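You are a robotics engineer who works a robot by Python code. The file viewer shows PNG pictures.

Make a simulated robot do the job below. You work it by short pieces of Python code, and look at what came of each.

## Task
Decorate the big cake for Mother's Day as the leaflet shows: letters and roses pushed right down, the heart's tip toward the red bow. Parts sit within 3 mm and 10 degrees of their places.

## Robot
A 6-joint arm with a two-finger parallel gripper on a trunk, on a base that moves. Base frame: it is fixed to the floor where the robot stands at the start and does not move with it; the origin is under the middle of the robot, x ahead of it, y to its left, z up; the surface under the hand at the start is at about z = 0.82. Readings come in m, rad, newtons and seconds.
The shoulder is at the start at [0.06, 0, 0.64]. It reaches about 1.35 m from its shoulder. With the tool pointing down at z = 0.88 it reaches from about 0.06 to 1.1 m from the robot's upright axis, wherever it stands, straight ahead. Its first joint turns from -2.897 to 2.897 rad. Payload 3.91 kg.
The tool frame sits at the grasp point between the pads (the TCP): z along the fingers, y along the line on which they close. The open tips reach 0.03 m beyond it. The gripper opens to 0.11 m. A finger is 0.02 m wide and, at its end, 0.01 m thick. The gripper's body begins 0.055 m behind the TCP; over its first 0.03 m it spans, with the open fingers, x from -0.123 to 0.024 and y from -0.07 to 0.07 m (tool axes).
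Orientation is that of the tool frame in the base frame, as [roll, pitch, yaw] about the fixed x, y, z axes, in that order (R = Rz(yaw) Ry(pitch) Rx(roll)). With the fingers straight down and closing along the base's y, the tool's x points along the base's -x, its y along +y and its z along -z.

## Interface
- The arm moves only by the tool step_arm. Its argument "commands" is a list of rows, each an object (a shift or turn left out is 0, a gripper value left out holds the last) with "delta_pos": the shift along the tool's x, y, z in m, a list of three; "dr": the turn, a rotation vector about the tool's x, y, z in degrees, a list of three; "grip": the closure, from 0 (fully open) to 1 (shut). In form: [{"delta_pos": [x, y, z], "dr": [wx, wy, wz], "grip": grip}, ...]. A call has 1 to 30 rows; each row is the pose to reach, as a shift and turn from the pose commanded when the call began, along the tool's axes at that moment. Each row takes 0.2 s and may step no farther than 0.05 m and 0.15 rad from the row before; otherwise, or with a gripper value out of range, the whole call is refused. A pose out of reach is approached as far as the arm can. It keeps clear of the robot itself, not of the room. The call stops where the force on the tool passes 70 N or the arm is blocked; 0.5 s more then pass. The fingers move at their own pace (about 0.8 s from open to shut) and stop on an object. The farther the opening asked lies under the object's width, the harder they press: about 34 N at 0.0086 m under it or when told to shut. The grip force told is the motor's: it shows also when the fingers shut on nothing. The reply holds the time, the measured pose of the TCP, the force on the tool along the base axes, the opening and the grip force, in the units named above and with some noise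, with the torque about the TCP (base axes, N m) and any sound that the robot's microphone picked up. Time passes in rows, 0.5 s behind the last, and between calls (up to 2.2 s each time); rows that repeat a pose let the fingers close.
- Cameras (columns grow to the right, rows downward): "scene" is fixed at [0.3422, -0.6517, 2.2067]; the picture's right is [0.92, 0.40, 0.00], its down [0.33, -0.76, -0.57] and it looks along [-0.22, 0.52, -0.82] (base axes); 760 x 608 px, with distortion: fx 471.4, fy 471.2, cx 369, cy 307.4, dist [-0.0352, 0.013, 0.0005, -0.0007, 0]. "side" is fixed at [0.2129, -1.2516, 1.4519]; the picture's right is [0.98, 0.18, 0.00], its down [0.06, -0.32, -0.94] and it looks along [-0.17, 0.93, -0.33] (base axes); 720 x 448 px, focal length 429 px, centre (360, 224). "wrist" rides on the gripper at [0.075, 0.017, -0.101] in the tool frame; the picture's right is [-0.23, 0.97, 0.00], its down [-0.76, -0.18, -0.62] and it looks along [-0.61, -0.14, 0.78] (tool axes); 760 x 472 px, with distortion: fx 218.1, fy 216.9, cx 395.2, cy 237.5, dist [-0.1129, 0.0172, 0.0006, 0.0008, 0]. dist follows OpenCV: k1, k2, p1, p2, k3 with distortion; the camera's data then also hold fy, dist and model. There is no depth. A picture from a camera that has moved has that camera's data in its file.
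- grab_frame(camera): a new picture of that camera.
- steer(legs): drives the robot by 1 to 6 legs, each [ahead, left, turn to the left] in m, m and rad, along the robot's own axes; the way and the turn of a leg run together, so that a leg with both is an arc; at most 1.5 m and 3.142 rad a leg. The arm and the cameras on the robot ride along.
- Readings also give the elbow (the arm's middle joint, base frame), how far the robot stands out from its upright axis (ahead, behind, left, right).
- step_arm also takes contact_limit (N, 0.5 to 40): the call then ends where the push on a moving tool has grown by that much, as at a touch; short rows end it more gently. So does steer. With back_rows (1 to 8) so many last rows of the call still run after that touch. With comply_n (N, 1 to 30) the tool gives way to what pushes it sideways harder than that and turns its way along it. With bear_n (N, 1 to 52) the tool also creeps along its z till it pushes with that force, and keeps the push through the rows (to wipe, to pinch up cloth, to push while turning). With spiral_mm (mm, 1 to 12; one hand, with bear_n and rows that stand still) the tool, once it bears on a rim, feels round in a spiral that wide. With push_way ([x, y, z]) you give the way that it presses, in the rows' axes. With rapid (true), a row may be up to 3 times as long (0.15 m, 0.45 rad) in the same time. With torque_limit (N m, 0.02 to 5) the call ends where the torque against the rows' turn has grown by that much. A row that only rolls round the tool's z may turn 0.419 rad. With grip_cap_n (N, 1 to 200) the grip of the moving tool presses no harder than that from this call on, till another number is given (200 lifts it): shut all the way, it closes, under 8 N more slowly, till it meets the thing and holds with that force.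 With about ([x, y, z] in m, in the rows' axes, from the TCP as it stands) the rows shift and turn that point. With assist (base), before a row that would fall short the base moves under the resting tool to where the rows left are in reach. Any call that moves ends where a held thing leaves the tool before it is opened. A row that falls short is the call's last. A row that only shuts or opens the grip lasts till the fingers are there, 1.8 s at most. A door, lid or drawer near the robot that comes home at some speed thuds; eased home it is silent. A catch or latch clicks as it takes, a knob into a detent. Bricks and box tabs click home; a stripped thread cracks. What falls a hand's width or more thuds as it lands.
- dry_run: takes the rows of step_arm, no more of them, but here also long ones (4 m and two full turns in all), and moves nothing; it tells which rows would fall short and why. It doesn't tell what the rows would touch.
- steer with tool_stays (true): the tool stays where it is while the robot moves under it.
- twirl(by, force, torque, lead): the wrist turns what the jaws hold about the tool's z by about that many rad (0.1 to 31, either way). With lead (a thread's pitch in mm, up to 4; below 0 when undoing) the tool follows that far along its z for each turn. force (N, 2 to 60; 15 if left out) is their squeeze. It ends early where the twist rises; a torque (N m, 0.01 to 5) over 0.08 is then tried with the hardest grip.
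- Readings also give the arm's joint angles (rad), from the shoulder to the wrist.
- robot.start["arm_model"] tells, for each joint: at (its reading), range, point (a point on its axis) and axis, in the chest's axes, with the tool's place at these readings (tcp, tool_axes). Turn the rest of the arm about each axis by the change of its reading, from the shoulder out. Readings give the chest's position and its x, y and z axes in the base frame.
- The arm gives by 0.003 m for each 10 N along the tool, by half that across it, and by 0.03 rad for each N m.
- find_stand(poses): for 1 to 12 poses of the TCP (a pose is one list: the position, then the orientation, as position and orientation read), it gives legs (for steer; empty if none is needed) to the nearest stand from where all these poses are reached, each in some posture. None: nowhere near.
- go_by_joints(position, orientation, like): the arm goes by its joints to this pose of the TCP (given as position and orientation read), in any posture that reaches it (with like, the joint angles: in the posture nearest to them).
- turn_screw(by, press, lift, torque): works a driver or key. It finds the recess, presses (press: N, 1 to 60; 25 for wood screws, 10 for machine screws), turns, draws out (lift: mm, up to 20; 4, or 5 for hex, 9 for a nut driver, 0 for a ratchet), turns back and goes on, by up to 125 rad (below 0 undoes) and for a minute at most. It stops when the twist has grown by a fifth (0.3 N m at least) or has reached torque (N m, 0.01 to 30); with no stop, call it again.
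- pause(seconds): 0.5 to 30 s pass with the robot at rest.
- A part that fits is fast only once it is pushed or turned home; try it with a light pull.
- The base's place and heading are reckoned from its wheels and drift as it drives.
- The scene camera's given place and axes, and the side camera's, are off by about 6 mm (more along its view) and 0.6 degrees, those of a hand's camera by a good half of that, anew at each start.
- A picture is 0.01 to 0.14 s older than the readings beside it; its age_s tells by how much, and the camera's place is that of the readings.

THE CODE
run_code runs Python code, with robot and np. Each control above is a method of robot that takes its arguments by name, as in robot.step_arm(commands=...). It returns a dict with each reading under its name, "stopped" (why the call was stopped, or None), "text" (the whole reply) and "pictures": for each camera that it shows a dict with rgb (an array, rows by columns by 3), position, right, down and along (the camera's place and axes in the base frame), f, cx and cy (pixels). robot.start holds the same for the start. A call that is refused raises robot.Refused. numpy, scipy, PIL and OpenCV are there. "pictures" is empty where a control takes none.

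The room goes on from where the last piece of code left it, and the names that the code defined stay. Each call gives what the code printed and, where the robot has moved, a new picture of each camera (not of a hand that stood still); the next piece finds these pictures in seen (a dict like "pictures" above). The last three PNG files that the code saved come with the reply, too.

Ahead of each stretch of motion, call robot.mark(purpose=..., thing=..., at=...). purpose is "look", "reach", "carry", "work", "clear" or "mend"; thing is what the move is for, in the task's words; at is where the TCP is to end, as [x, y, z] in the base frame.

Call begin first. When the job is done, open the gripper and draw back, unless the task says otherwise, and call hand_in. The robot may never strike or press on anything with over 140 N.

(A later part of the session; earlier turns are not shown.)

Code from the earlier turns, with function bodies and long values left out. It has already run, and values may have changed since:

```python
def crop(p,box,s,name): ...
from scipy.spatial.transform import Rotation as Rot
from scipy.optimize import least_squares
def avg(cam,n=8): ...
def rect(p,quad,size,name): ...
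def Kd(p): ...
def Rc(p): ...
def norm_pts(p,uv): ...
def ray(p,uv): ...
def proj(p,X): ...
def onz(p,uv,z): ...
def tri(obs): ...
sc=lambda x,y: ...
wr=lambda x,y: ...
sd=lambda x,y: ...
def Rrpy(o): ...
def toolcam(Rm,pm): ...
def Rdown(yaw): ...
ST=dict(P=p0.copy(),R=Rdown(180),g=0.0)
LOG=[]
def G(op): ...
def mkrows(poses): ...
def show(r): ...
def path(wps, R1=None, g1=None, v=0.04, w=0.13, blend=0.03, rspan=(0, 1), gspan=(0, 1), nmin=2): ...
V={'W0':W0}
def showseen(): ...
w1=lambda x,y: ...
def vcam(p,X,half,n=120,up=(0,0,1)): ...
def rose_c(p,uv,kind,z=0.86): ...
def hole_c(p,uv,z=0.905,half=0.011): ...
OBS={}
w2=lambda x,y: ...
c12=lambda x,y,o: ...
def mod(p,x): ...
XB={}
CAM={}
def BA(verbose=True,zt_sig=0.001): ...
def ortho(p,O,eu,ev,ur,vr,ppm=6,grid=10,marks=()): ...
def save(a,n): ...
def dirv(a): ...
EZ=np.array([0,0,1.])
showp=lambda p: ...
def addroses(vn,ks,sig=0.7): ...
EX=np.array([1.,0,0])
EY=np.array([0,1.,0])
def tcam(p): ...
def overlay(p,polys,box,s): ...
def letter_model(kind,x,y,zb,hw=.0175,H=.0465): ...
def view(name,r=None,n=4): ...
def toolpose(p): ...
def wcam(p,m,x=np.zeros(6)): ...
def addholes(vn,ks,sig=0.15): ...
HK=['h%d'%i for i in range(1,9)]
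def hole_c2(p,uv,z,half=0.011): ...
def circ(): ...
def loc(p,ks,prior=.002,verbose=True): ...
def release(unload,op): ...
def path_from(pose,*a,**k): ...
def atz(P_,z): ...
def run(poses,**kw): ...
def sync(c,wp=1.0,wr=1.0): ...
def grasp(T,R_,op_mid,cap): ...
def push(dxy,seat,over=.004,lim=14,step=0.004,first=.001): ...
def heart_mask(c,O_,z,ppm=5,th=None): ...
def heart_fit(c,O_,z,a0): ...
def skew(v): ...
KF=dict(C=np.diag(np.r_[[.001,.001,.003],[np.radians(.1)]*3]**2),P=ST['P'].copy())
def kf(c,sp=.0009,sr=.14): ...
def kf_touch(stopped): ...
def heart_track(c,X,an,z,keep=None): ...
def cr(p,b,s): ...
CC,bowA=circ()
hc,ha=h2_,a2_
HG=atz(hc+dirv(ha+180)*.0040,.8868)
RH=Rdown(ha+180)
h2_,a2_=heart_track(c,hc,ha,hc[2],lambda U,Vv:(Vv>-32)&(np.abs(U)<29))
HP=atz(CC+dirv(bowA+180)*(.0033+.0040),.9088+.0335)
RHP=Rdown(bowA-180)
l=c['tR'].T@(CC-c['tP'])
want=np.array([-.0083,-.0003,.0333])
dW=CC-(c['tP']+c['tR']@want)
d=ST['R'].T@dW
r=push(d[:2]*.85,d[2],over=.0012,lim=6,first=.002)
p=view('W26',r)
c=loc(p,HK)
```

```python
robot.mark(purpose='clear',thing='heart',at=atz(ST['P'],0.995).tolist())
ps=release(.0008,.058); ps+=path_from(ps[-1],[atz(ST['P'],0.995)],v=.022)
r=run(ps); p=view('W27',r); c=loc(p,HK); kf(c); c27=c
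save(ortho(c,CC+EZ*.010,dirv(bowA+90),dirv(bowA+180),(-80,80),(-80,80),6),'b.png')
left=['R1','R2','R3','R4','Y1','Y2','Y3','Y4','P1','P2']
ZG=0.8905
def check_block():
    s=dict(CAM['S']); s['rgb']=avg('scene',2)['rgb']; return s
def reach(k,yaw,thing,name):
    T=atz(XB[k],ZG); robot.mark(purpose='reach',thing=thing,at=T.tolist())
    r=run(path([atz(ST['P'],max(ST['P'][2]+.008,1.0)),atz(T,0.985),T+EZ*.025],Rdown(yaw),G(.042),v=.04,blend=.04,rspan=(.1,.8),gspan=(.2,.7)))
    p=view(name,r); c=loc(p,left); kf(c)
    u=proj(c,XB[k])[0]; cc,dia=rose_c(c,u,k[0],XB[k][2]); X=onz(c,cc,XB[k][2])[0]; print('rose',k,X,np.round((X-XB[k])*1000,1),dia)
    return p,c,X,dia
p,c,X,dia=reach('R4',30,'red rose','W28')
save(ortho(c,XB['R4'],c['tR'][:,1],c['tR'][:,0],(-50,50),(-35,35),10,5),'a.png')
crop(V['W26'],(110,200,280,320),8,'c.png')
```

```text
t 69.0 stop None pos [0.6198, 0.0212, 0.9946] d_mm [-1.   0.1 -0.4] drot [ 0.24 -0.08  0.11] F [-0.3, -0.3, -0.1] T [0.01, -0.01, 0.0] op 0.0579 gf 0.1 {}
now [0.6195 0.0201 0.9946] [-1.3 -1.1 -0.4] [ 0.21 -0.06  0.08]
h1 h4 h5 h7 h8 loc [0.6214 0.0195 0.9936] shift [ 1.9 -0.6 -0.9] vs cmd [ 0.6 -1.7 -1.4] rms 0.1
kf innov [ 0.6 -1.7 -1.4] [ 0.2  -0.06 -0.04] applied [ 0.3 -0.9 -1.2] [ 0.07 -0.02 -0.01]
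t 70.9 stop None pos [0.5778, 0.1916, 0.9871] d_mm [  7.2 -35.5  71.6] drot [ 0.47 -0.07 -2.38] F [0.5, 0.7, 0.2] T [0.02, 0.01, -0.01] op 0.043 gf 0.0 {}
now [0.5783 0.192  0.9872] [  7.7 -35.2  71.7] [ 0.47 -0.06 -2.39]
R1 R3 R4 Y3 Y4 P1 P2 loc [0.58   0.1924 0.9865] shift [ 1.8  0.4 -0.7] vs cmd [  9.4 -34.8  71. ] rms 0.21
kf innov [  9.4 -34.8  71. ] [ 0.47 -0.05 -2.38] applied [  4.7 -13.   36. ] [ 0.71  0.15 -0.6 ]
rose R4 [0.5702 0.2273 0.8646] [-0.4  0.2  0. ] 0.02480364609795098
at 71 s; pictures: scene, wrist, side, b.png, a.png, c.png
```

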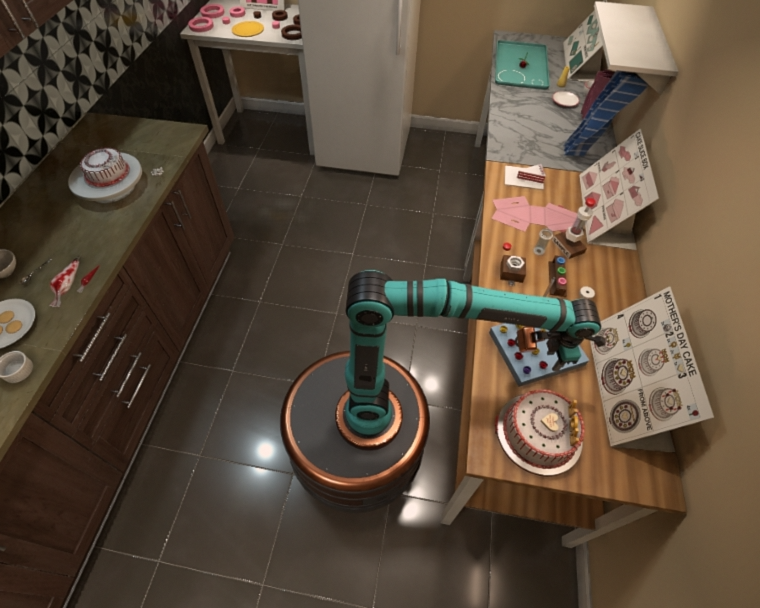

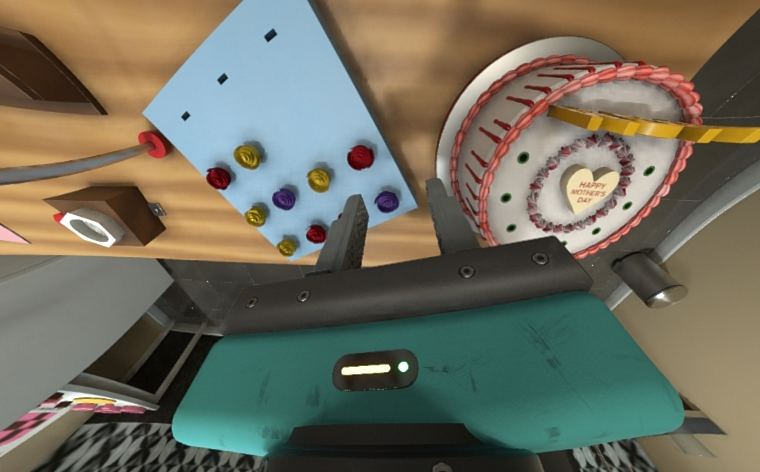

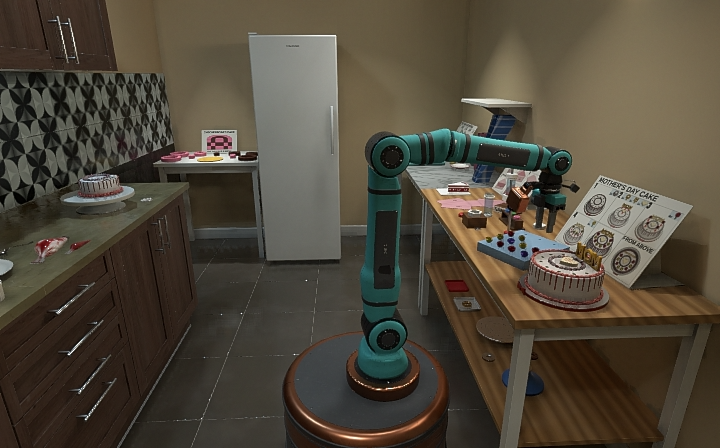

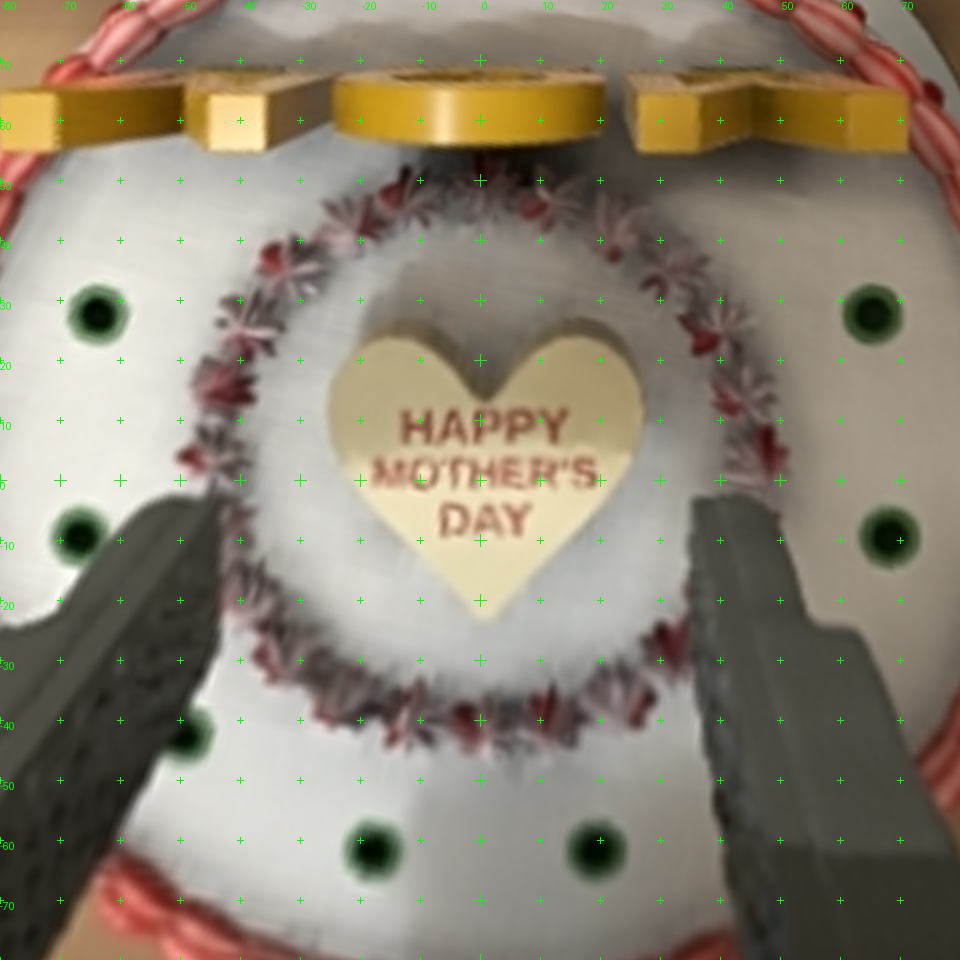

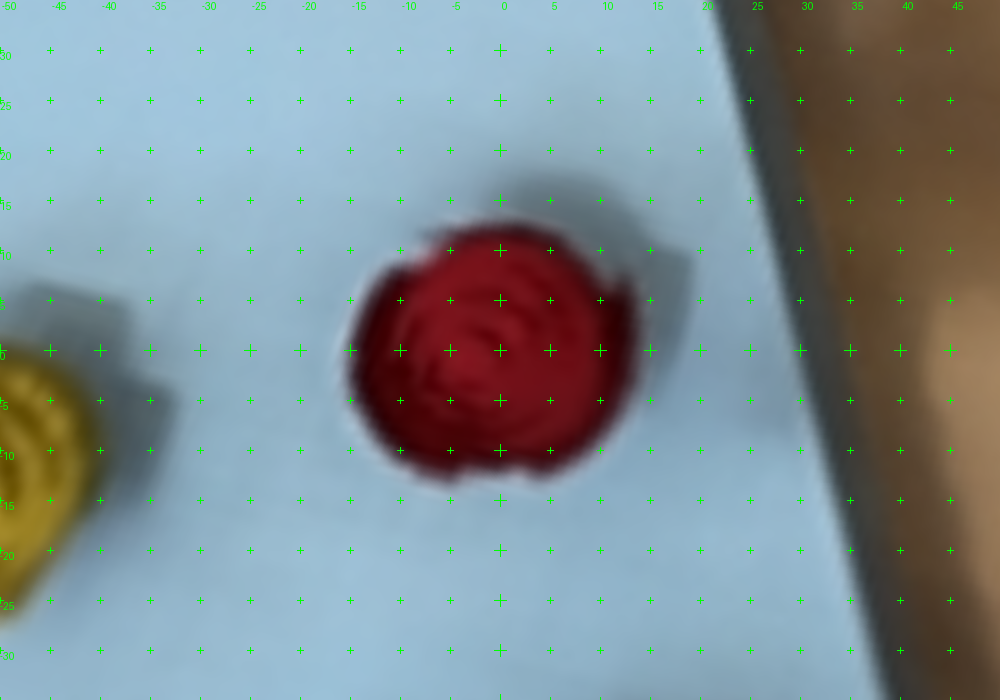

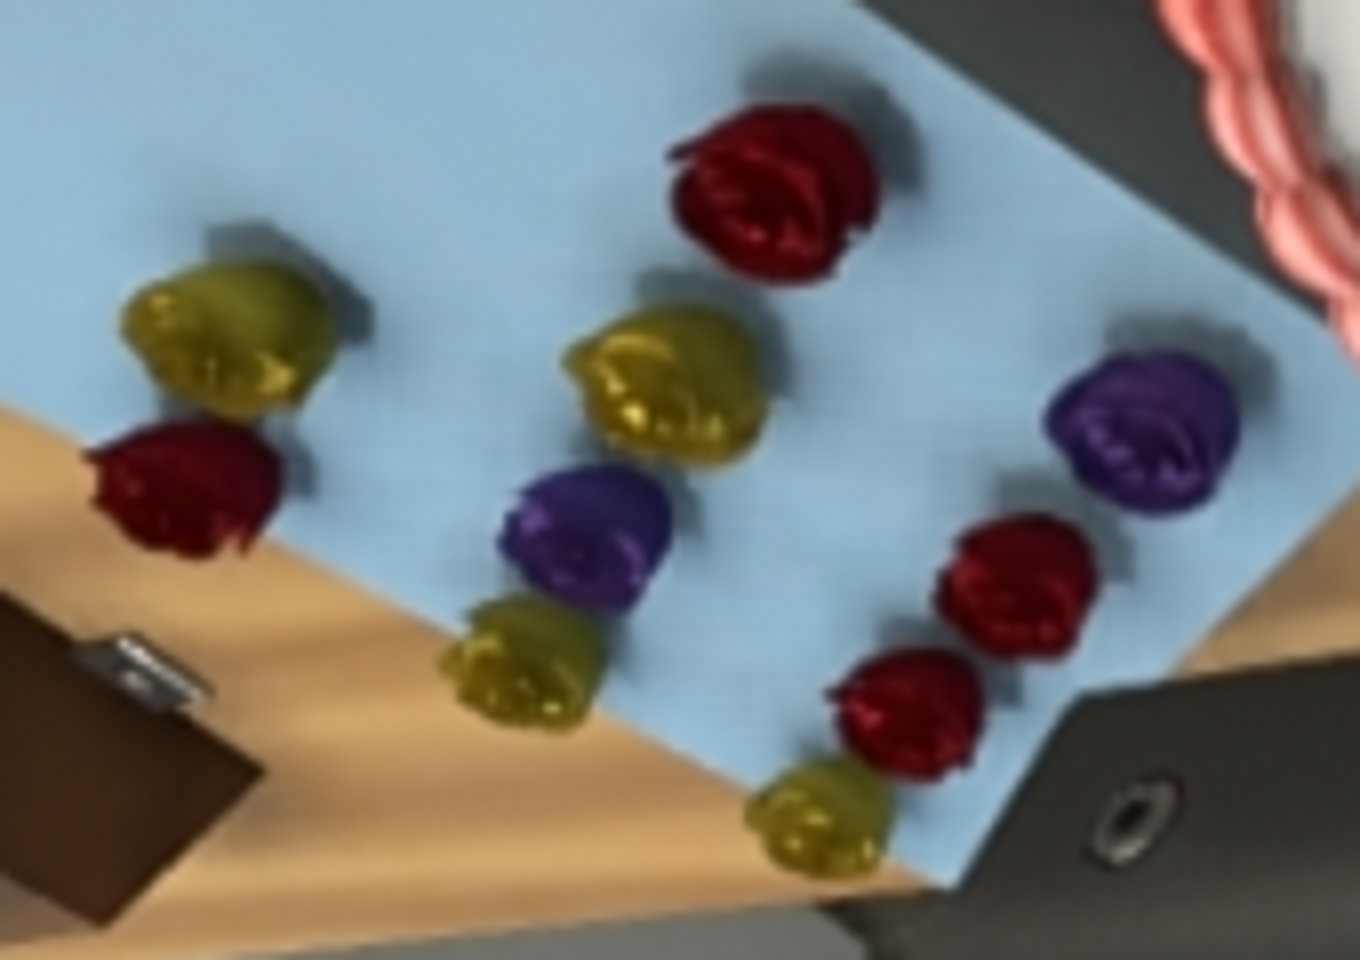

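```python
print(LOG[-1][0]['text'])
# use the new yaw's pictures to refine the hand camera's mount (the cake has shifted 0.5 mm since the early pictures)
SH=np.array([-.0005,0,0])
def addholes2(vn,ks):
    c=loc(V[vn],ks)
    for k in ks:
        u=proj(c,XB[k])[0]; cc,ar=hole_c2(c,u,XB[k][2],.009)
        if 81<ar<96 and np.linalg.norm(cc-u)<1: OBS[vn,k]=(cc+proj(c,XB[k]-SH)[0]-u,.15)
addholes2('W14',HK); addholes2('W20',HK[:6]); addholes2('W25',['h1','h7','h8']); addholes2('W27',['h1','h4','h5','h7','h8']); addholes2('W28',['h1','h2','h3','h7','h8'])
addroses('W28',['R4','Y4','Y3','P1','P2'],.5); addroses('W21',['Y3','P1','R1','R2'],.7)
old={k:XB[k].copy() for k in XB}
BA(False)
for k in HK+['s1','s2','s3']: XB[k]=XB[k]+SH
CC,bowA=circ()
for k in left+HK: print(k,XB[k],np.round((XB[k]-old[k])*1000,1))
for v in CAM:
    if v[0]=='W' and v!='W8': print(v,np.round((CAM[v]['tP']-V[v]['tp0'][0])*1000,1),np.round(np.degrees(Rot.from_matrix(CAM[v]['tR']@V[v]['tp0'][1].T).as_rotvec()),2))
```

```text
clock: 70.9
position: [0.5778, 0.1916, 0.9871]
orientation: [-3.135, -0.005, 0.482]
force: [0.5, 0.7, 0.2]
torque: [0.02, 0.01, -0.01]
opening: 0.043
grip_force: 0.0
joint angles: [-0.354, -0.077, 0.0, 1.805, 0.007, 1.405, 3.011]
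elbow: [0.0613, 0.0015, 1.2335]
out of reach, approached as far as the arm can: row 7 (row 7: joint 6 at its end (1 is at the shoulder); short by 0.031 m and 0.017 rad)
joints allow a turn about the tool's z of: [0.0, -5.934]
robot x, y, heading: [0.0023, 0.0, -0.003]
stands out: [0.675, 0.305, 0.305, 0.305]
chest position: [0.0623, 0.0009, 0.6384]
chest axes: [[1.0, 0.0, -0.0025], [0.0, 1.0, -0.0006], [0.0025, 0.0006, 1.0]]
h1 h2 h3 h4 h5 h6 h7 h8 loc [ 0.6859 -0.0106  0.9901] shift [-0.1 -0.2 -0.1] vs cmd [-0.5 -2.3  0.2] rms 0.06
h1 h2 h3 h4 h5 h6 loc [0.667  0.0766 0.9962] shift [-0.1  0.8  0.2] vs cmd [ 0.4  1.5 -1.8] rms 0.02
h1 h7 h8 loc [0.6212 0.0196 0.9589] shift [ 1.2 -1.5 -0.9] vs cmd [ 0.8 -1.1 -1.4] rms 0.12
h1 h4 h5 h7 h8 loc [0.6214 0.0195 0.9936] shift [ 1.9 -0.6 -0.9] vs cmd [ 0.6 -1.7 -1.4] rms 0.1
h1 h2 h3 h7 h8 loc [0.5794 0.1919 0.9863] shift [ 1.2 -0.1 -0.8] vs cmd [  8.8 -35.3  70.8] rms 0.07
R4 [-0.2  2.2] 24.8 | Y4 [0.4 2. ] 24.8 | Y3 [0.  1.8] 25.1 | P1 [0.1 1.6] 24.8 | P2 [-0.1  1.5] 24.8 | Y3 [-0.6  1.2] 26.2 | P1 [-0.4  0.4] 25.6 | R1 [0.9 1. ] 24.8 | R2 [0.3 0.4] 24.8 | cost 50.46598784618241 286
S [-0.0044  0.0071 -0.0088  0.0058 -0.0005  0.0021] D [-0.0016 -0.0066 -0.0012  0.0014  0.0061 -0.0024]
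mount [-0.0045 -0.0011 -0.0023 -0.004  -0.0017 -0.0014] [0.0003 0.0002 0.001  0.0011 0.0014 0.0012] [0.0094 0.03  ]
centre [0.613  0.0198 0.9099] 0.07239325476335819 [-0.02  0.   -0.05  0.14 -0.06 -0.1   0.06  0.02] [ 82.8 114.3 145.8 177.2 208.6 240.  271.4 302.9] 192.8622861263793
R1 [0.4551 0.2687 0.8654] [-0.2  0.1  0.8]
R2 [0.4899 0.2293 0.8654] [-0.3  0.3  0.9]
R3 [0.5099 0.3882 0.8656] [-0.4  0.2  0.9]
R4 [0.5698 0.2274 0.8656] [-0.8  0.3  1. ]
Y1 [0.4197 0.309  0.8655] [-0.3  0.2  0.9]
Y2 [0.4647 0.3481 0.8654] [-0.4  0.2  0.9]
Y3 [0.544  0.3478 0.8654] [-0.5  0.2  1. ]
Y4 [0.5342 0.2687 0.8655] [-0.6  0.   0.9]
P1 [0.4996 0.3091 0.8654] [-0.5  0.4  0.9]
P2 [0.5256 0.1887 0.8655] [-0.4  0.3  1. ]
h1 [0.6221 0.0916 0.9102] [-0.2  0.6  1.3]
h2 [0.5832 0.0858 0.9099] [-0.2  0.6  1.1]
h3 [0.5532 0.0605 0.9099] [-0.2  0.6  1. ]
h4 [0.5406 0.0233 0.9097] [-0.2  0.6  1. ]
h5 [ 0.5495 -0.0148  0.91  ] [-0.1  0.8  1.1]
h6 [ 0.5769 -0.0428  0.9099] [-0.2  0.8  1. ]
h7 [ 0.6148 -0.0526  0.9098] [-0.2  0.8  1.1]
h8 [ 0.6523 -0.041   0.9098] [-0.1  0.9  1.1]
W0 [-0.2  0.3 -0.1] [0.02 0.05 0.05]
W1 [0.1 0.2 0.2] [ 0.03 -0.04 -0.01]
W2 [-0.1 -0.2 -0.2] [-0.04  0.    0.01]
W3 [-0.4 -0.  -0.1] [-0.    0.01 -0.01]
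W4 [ 0.3 -1.   0.7] [-0.03  0.01  0.03]
W5 [0.  0.2 0.2] [0.01 0.   0.02]
W6 [-0.5 -0.6 -0.3] [-0.01 -0.01  0.03]
W7 [-0.2  0.4  0.5] [-0.02  0.02 -0.02]
W14 [-0.3 -0.   0.1] [ 0.03 -0.02  0.08]
W20 [-0.3  0.7  0.2] [-0.    0.02 -0.01]
W21 [-0.2  0.2  0.1] [-0.    0.01 -0.02]
W25 [ 0.5 -0.8 -0.5] [-0.04 -0.01 -0.05]
W27 [ 1.2  0.1 -0.5] [-0.02 -0.01 -0.07]
W28 [ 0.6  0.2 -0.3] [ 0.03 -0.01 -0.04]
at 71 s; pictures: none, as the robot has not moved
```

```python
print(robot.dry_run(commands=[dict(delta_pos=[0,0,0],dr=[0,0,-0.3])])['text'])
c=CAM['W28']; ST.update(P=c['tP'].copy(),R=c['tR'].copy(),g=G(.043))
KF.update(C=np.diag(np.r_[[.003]*3,[np.radians(.3)]*3]**2),P=ST['P'].copy())
_run=run
def run(poses,**kw):
    d=robot.dry_run(commands=mkrows(poses))
    if 'every row is in reach' not in d['text']: raise RuntimeError(d['text'])
    r=_run(poses,**kw)
    extra=[s for s in r['text'].split('\n') if s.split(':')[0] not in ('clock','position','orientation','force','mean force','torque','opening','grip_force','joint angles','elbow',"joints allow a turn about the tool's z of",'robot x, y, heading','stands out','chest position','chest axes')]
    if extra: print('  >>',extra)
    if np.linalg.norm(np.array(r['position'])-ST['P'])>.008: raise RuntimeError('off pose')
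    return r
ZG=0.8915
T=atz(XB['R4'],ZG); robot.mark(purpose='reach',thing='red rose',at=T.tolist())
r=run(path([T+EZ*.06,T+EZ*.04],Rdown(45),G(.042),v=.025,blend=.02))
p=view('W29',r); c=loc(p,left); kf(c)
save(ortho(c,XB['R4'],c['tR'][:,1],c['tR'][:,0],(-50,50),(-35,35),10,5),'a.png')
```

```text
every row is in reach
t 72.2 stop None pos [0.5688, 0.2281, 0.9307] d_mm [-1.   0.7 -0.8] drot [ 0.23  0.23 -0.08] F [0.5, 1.0, -0.5] T [-0.01, 0.06, -0.01] op 0.043 gf 0.1 {}
now [0.569  0.2288 0.9306] [-0.8  1.3 -0.9] [ 0.21  0.18 -0.03]
R1 R3 R4 Y3 Y4 P1 P2 loc [0.5704 0.2295 0.9299] shift [ 1.4  0.8 -0.7] vs cmd [ 0.6  2.1 -1.6] rms 0.27
kf innov [ 0.6  2.1 -1.6] [ 0.17  0.17 -0.09] applied [ 0.5  1.9 -1.5] [ 0.14  0.14 -0.07]
at 72 s; pictures: scene, wrist, side, a.png
```

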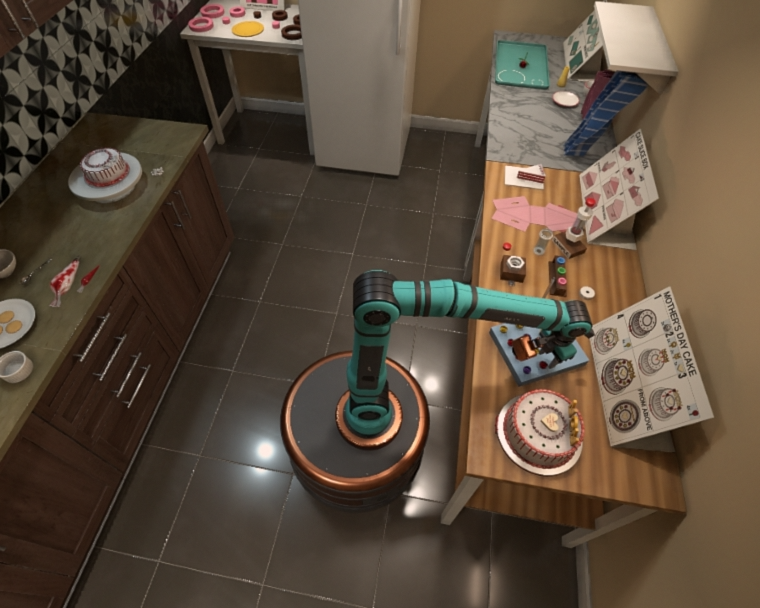

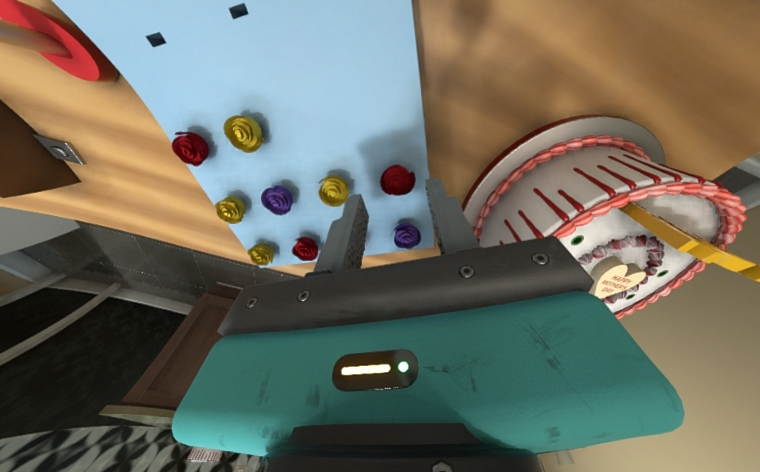

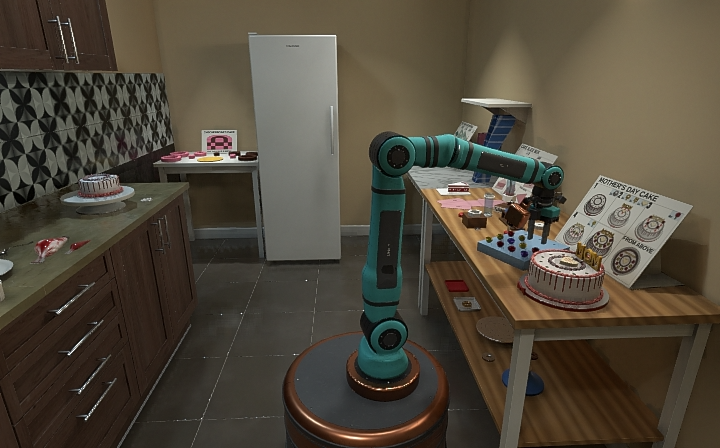

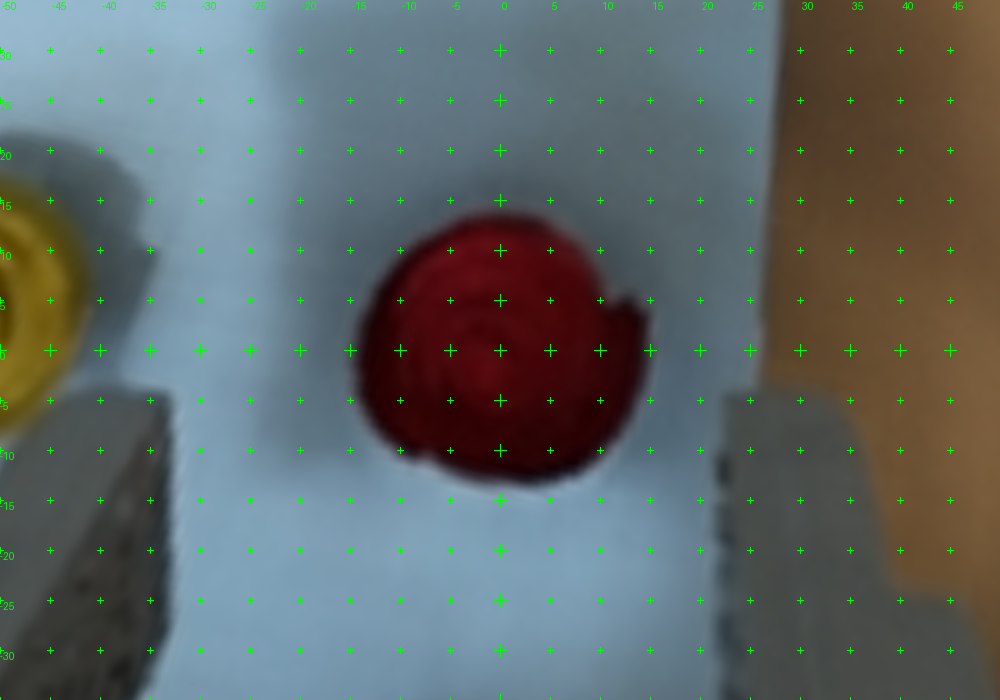

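```python
gi=dict(Y1=(0,0),Y2=(0,1),R3=(0,2),R1=(1,0),P1=(1,1),Y3=(1,2),R2=(2,0),Y4=(2,1),P2=(3,0),R4=(3,1))
gp=lambda x,k:np.array([x[0],x[1],0])+dirv(x[2])*x[3]*gi[k][0]+dirv(x[2]+90)*x[4]*gi[k][1]
s=least_squares(lambda x:np.ravel([(gp(x,k)-XB[k])[:2] for k in gi])*1000,[.42,.309,-48.6,.0535,.06]); print(s.x,np.round(s.fun,1))
AX={k:atz(gp(s.x,k),.8655) for k in gi}
T=atz(AX['R4'],ZG)
r=run(path([T+EZ*.02,T],Rdown(45),v=.016))
p=view('W30',r); c=loc(p,left); kf(c); l=c['tR'].T@(AX['R4']-c['tP']); print(l)
r=grasp(ST['P']+atz(AX['R4']-c['tP']-c['tR']@[0,0,.026],0)*.8,Rdown(45),.032,8)
p=view('W31',r); c=loc(p,[k for k in left if k!='R4']); print(c['tR'].T@(AX['R4']-c['tP']))
def bright(a,g=.6): return (255*(a/255.)**g).astype(np.uint8)
save(bright(np.hstack([ortho(tcam(V[k]),np.array([0,0,.026]),EY,EX,(-35,35),(-30,30),11,5) for k in ('W30','W31')])),'a.png')
```

```text
[  0.4197   0.3092 -48.7591   0.0533   0.0597] [-0.   0.2 -0.2  0.4 -0.5 -0.4 -0.3  0.4  0.1 -0.7  0.5 -0.1  0.1 -0.3  0.6 -0.4 -0.4  0.2  0.2  0.7]
t 73.5 stop None pos [0.5683, 0.229, 0.8909] d_mm [-1.7  0.8 -0.6] drot [-0.31  0.1  -0.02] F [0.0, -0.9, 0.7] T [0.03, 0.02, -0.03] op 0.043 gf 0.0 {}
now [0.5684 0.229  0.8915] [-1.6  0.8 -0. ] [-0.3   0.09 -0.06]
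R3 R4 Y1 Y3 Y4 P1 loc [0.5703 0.229  0.8921] shift [1.9 0.1 0.6] vs cmd [0.3 0.8 0.6] rms 1.51
kf innov [0.3 0.8 0.6] [-0.32  0.1  -0.07] applied [0.1 0.4 0.3] [-0.14  0.05 -0.03]
[-0.0007  0.0003  0.0266]
t 75.0 stop None pos [0.5684, 0.2289, 0.8912] d_mm [-1.5  0.9 -0.6] drot [-0.19 -0.1  -0.08] F [-0.3, -0.5, 1.7] T [-0.03, 0.03, 0.02] op 0.0278 gf 7.7 {'mean force': [-0.09, -0.29, -0.07]}
now [0.5687 0.2286 0.8919] [-1.2  0.6  0.1] [-0.17 -0.1  -0.05]
R3 Y1 Y3 Y4 P1 loc [0.5708 0.2288 0.8925] shift [2.1 0.2 0.6] vs cmd [0.9 0.8 0.8] rms 1.71
[-0.001  -0.0002  0.027 ]
at 75 s; pictures: scene, wrist, side, a.png
```

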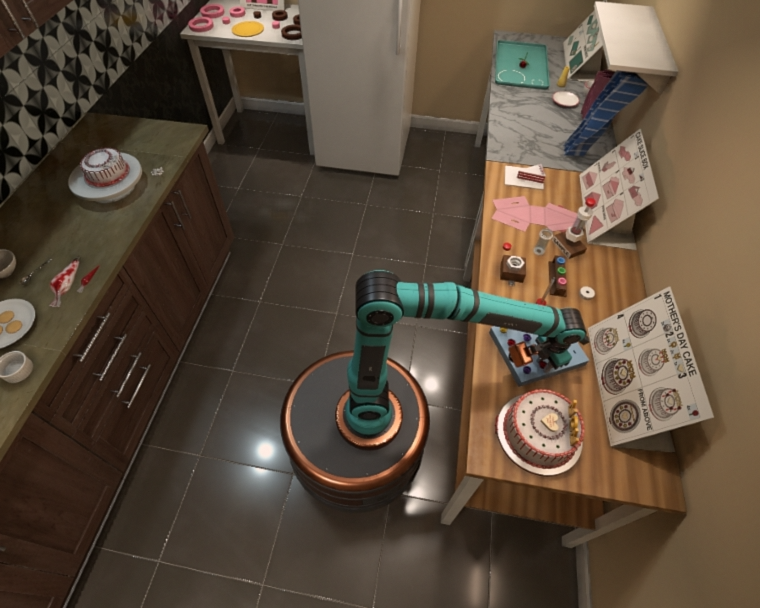

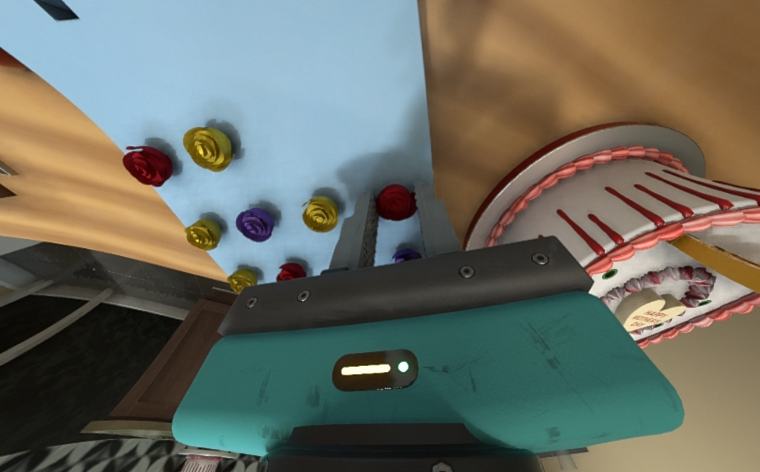

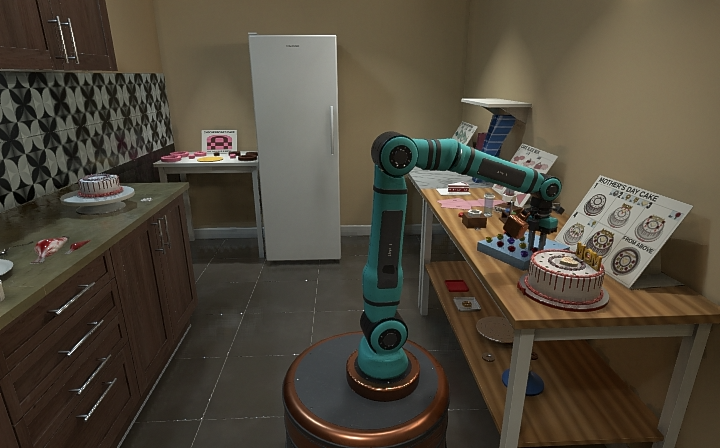

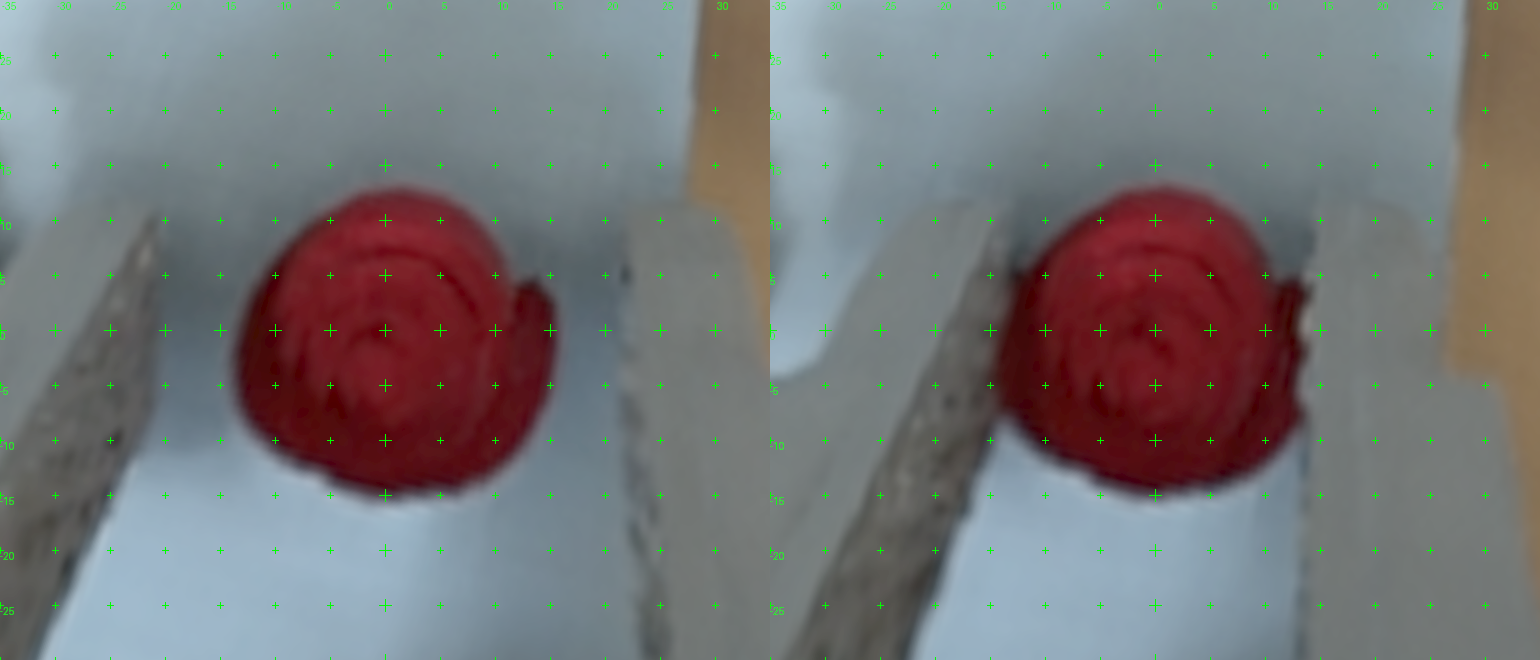

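```python
free=list(HK); left.remove('R4')
def carry(h,yaw,thing,name,hover=.074,zt=1.015,inh=(0,0)):
    R_=Rdown(yaw); T=atz(XB[h],CC[2]+hover)-R_@np.array([inh[0],inh[1],0])
    robot.mark(purpose='carry',thing=thing,at=atz(XB[h],CC[2]+.038).tolist())
    r=run(path([atz(ST['P'],zt),atz(T,zt),T],R_,v=.036,blend=.04,rspan=(.25,.85)))
    p=view(name,r); c=loc(p,[k for k in free if k!=h]); kf(c)
    l=c['tR'].T@(atz(XB[h],CC[2])-c['tP']); print('hole in tool',l)
    return r,p,c,l
r,p,c,l=carry('h8',45,'red rose','W32',inh=(-.0008,0))
d=dict(CAM['D']); d['rgb']=avg('side',6)['rgb']
save(bright(np.hstack([ortho(tcam(p),np.array([0,0,z]),EY,EX,(-35,35),(-30,30),11,5) for z in (.026,l[2])])),'a.png')
save(bright(ortho(d,c['tP'],dirv(-20),EZ,(-40,40),(-90,0),10)),'b.png')
```

```text
t 78.8 stop None pos [0.6538, -0.0428, 0.9841] d_mm [ 0.9 -2.3  0.2] drot [ 0.11  0.02 -0.08] F [-0.1, -0.5, -1.2] T [-0.01, -0.03, 0.03] op 0.0278 gf 7.9 {}
now [ 0.6532 -0.0425  0.9838] [ 0.3 -2.  -0.1] [ 0.12  0.01 -0.03]
h1 h2 h3 h4 h5 loc [ 0.6533 -0.0417  0.984 ] shift [0.1 0.7 0.3] vs cmd [ 0.4 -1.3  0.1] rms 0.08
kf innov [ 0.4 -1.3  0.1] [ 0.11 -0.01 -0.  ] applied [ 0.1 -0.5 -0.1] [ 0.04 -0.   -0.  ]
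hole in tool [-0.0003 -0.0011  0.0741]
at 79 s; pictures: scene, wrist, side, a.png, b.png
```

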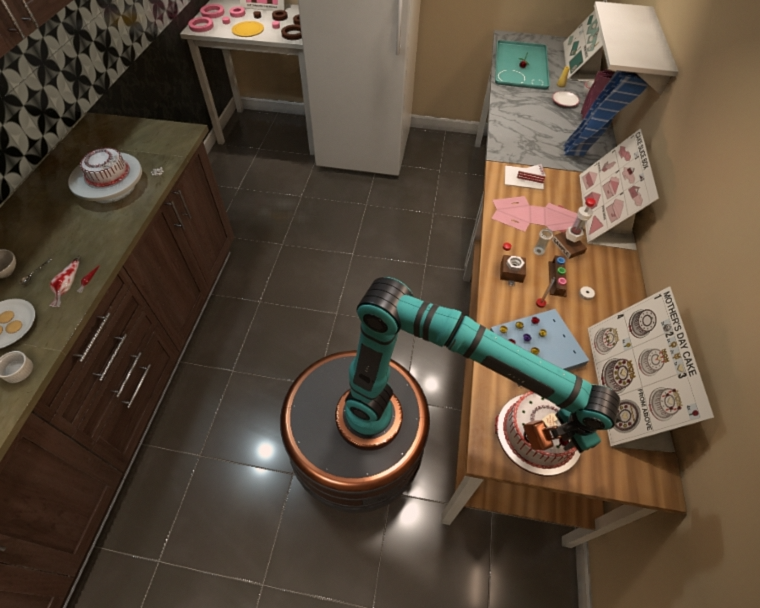

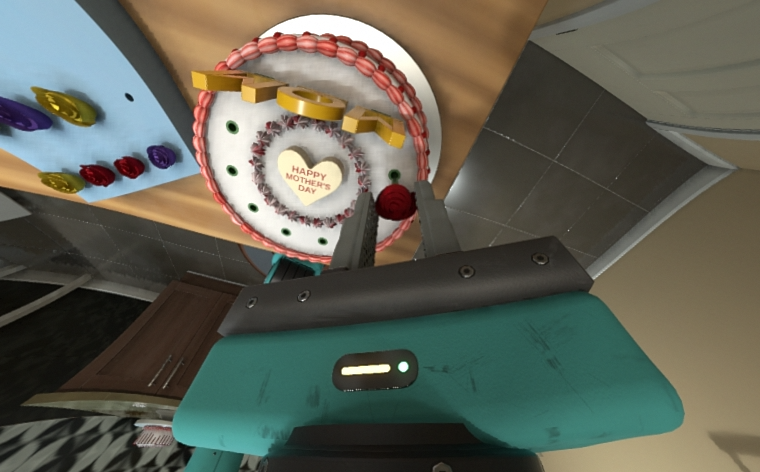

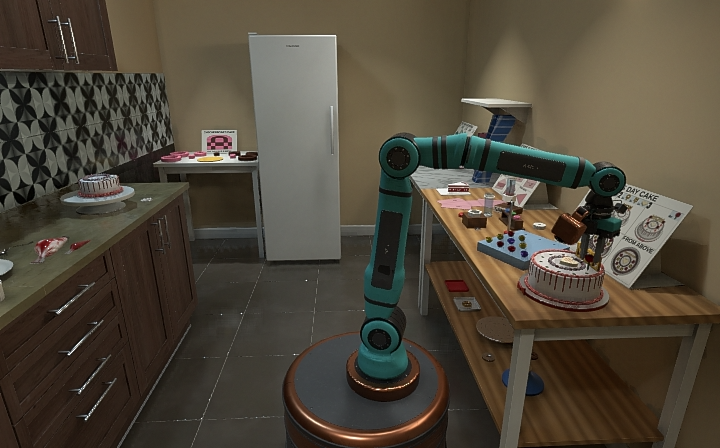

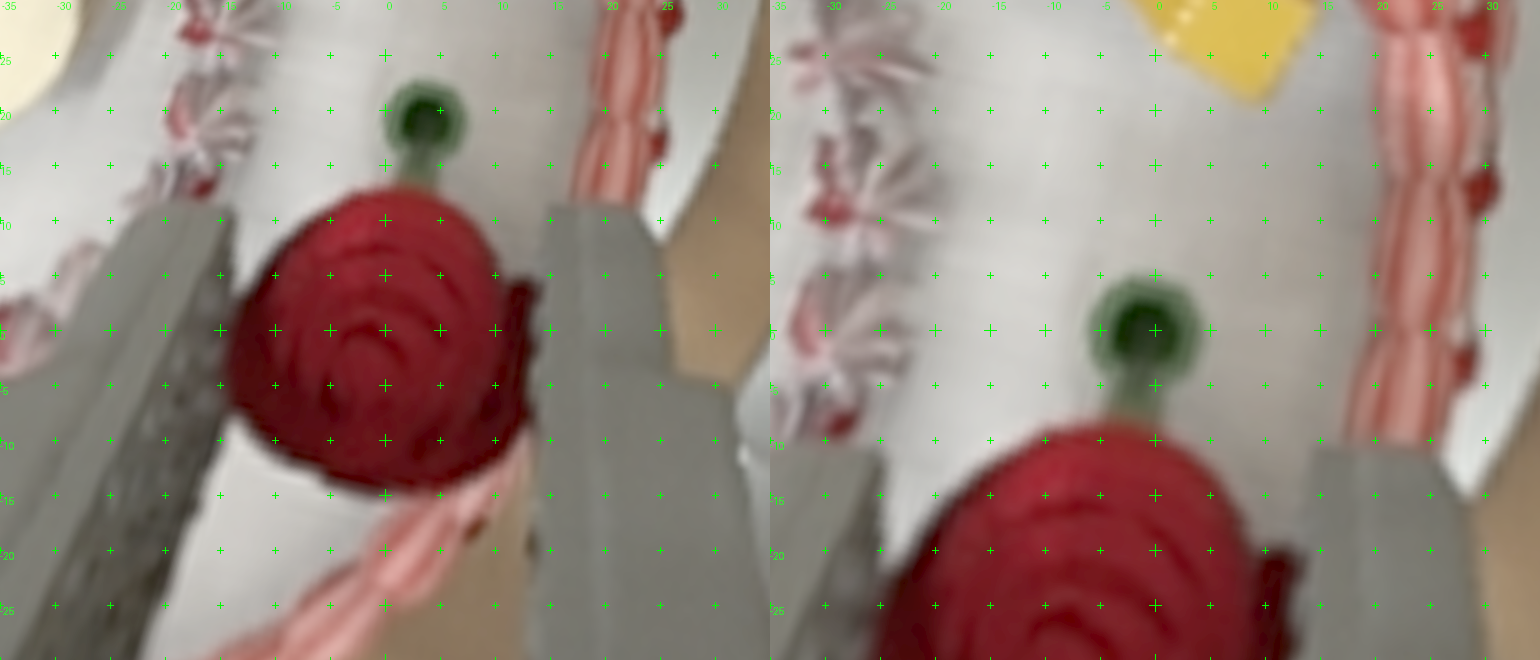

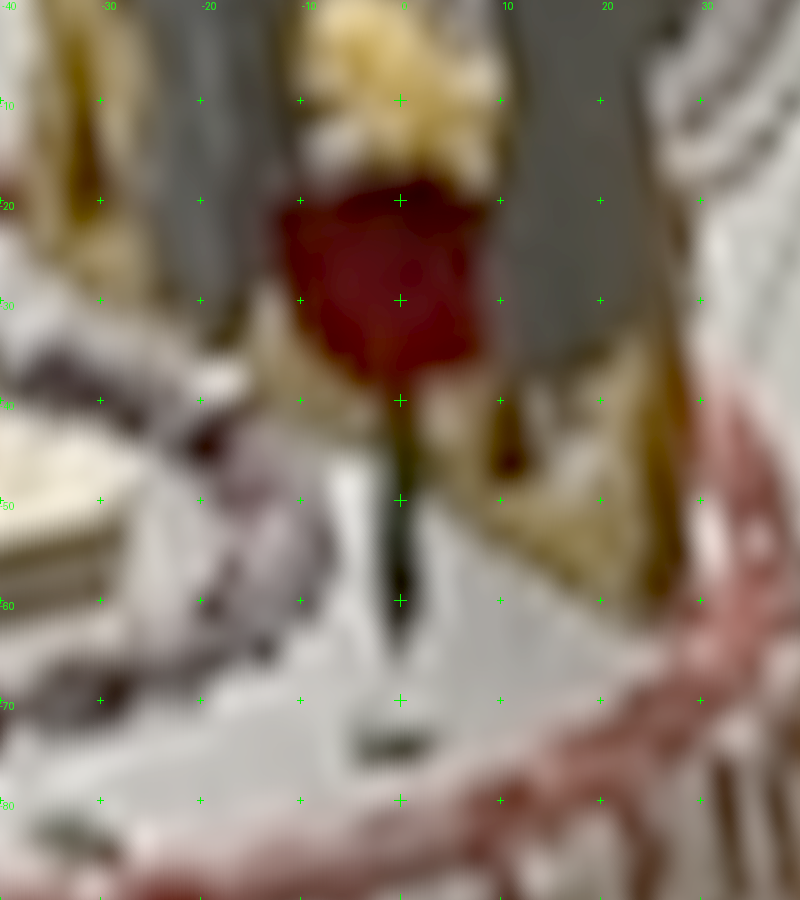

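```python
def insert(h,l,inh,seatz,thing,name,over=.002):
    robot.mark(purpose='work',thing=thing,at=atz(XB[h],CC[2]+seatz).tolist())
    r=push(((l[0]-inh[0])*.8,(l[1]-inh[1])*.8),l[2]-seatz,over=over,lim=10,first=.002)
    kf_touch(bool(r['stopped']))
    p=view(name,r); c=loc(p,[k for k in free if k!=h]); l=c['tR'].T@(atz(XB[h],CC[2])-c['tP']); print('hole in tool',l)
    return r,p,c,l
r,p,c,l=insert('h8',l,(-.0008,-.0002),.038,'red rose','W33')
d=dict(CAM['D']); d['rgb']=avg('side',6)['rgb']
save(bright(np.hstack([ortho(tcam(p),np.array([0,0,.026]),EY,EX,(-35,35),(-30,30),11,5),ortho(d,c['tP'],dirv(-20),EZ,(-40,40),(-60,0),11)])),'a.png')
```

```text
t 82.3 stop stopped in row 15: the force on the tool changed by as much as was asked; the commanded pose now lies on the row's line, as far along as the tool got pos [0.6534, -0.0412, 0.9477] d_mm [ 0.6 -1.   2. ] drot [ 0.07  0.03 -0.08] F [-0.1, 0.4, 1.0] T [0.0, -0.03, -0.02] op 0.0278 gf 7.6 {}
  >> ["stopped in row 15: the force on the tool changed by as much as was asked; the commanded pose now lies on the row's line, as far along as the tool got"]
now [ 0.653  -0.0411  0.9477] [ 0.1 -0.9 -0. ] [0.06 0.02 0.  ]
h1 h2 h3 h4 h5 loc [ 0.6533 -0.0404  0.9494] shift [0.3 0.6 1.7] vs cmd [ 0.4 -0.3  1.7] rms 0.07
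hole in tool [-0.0011 -0.0002  0.0395]
at 82 s; pictures: scene, wrist, side, a.png
```

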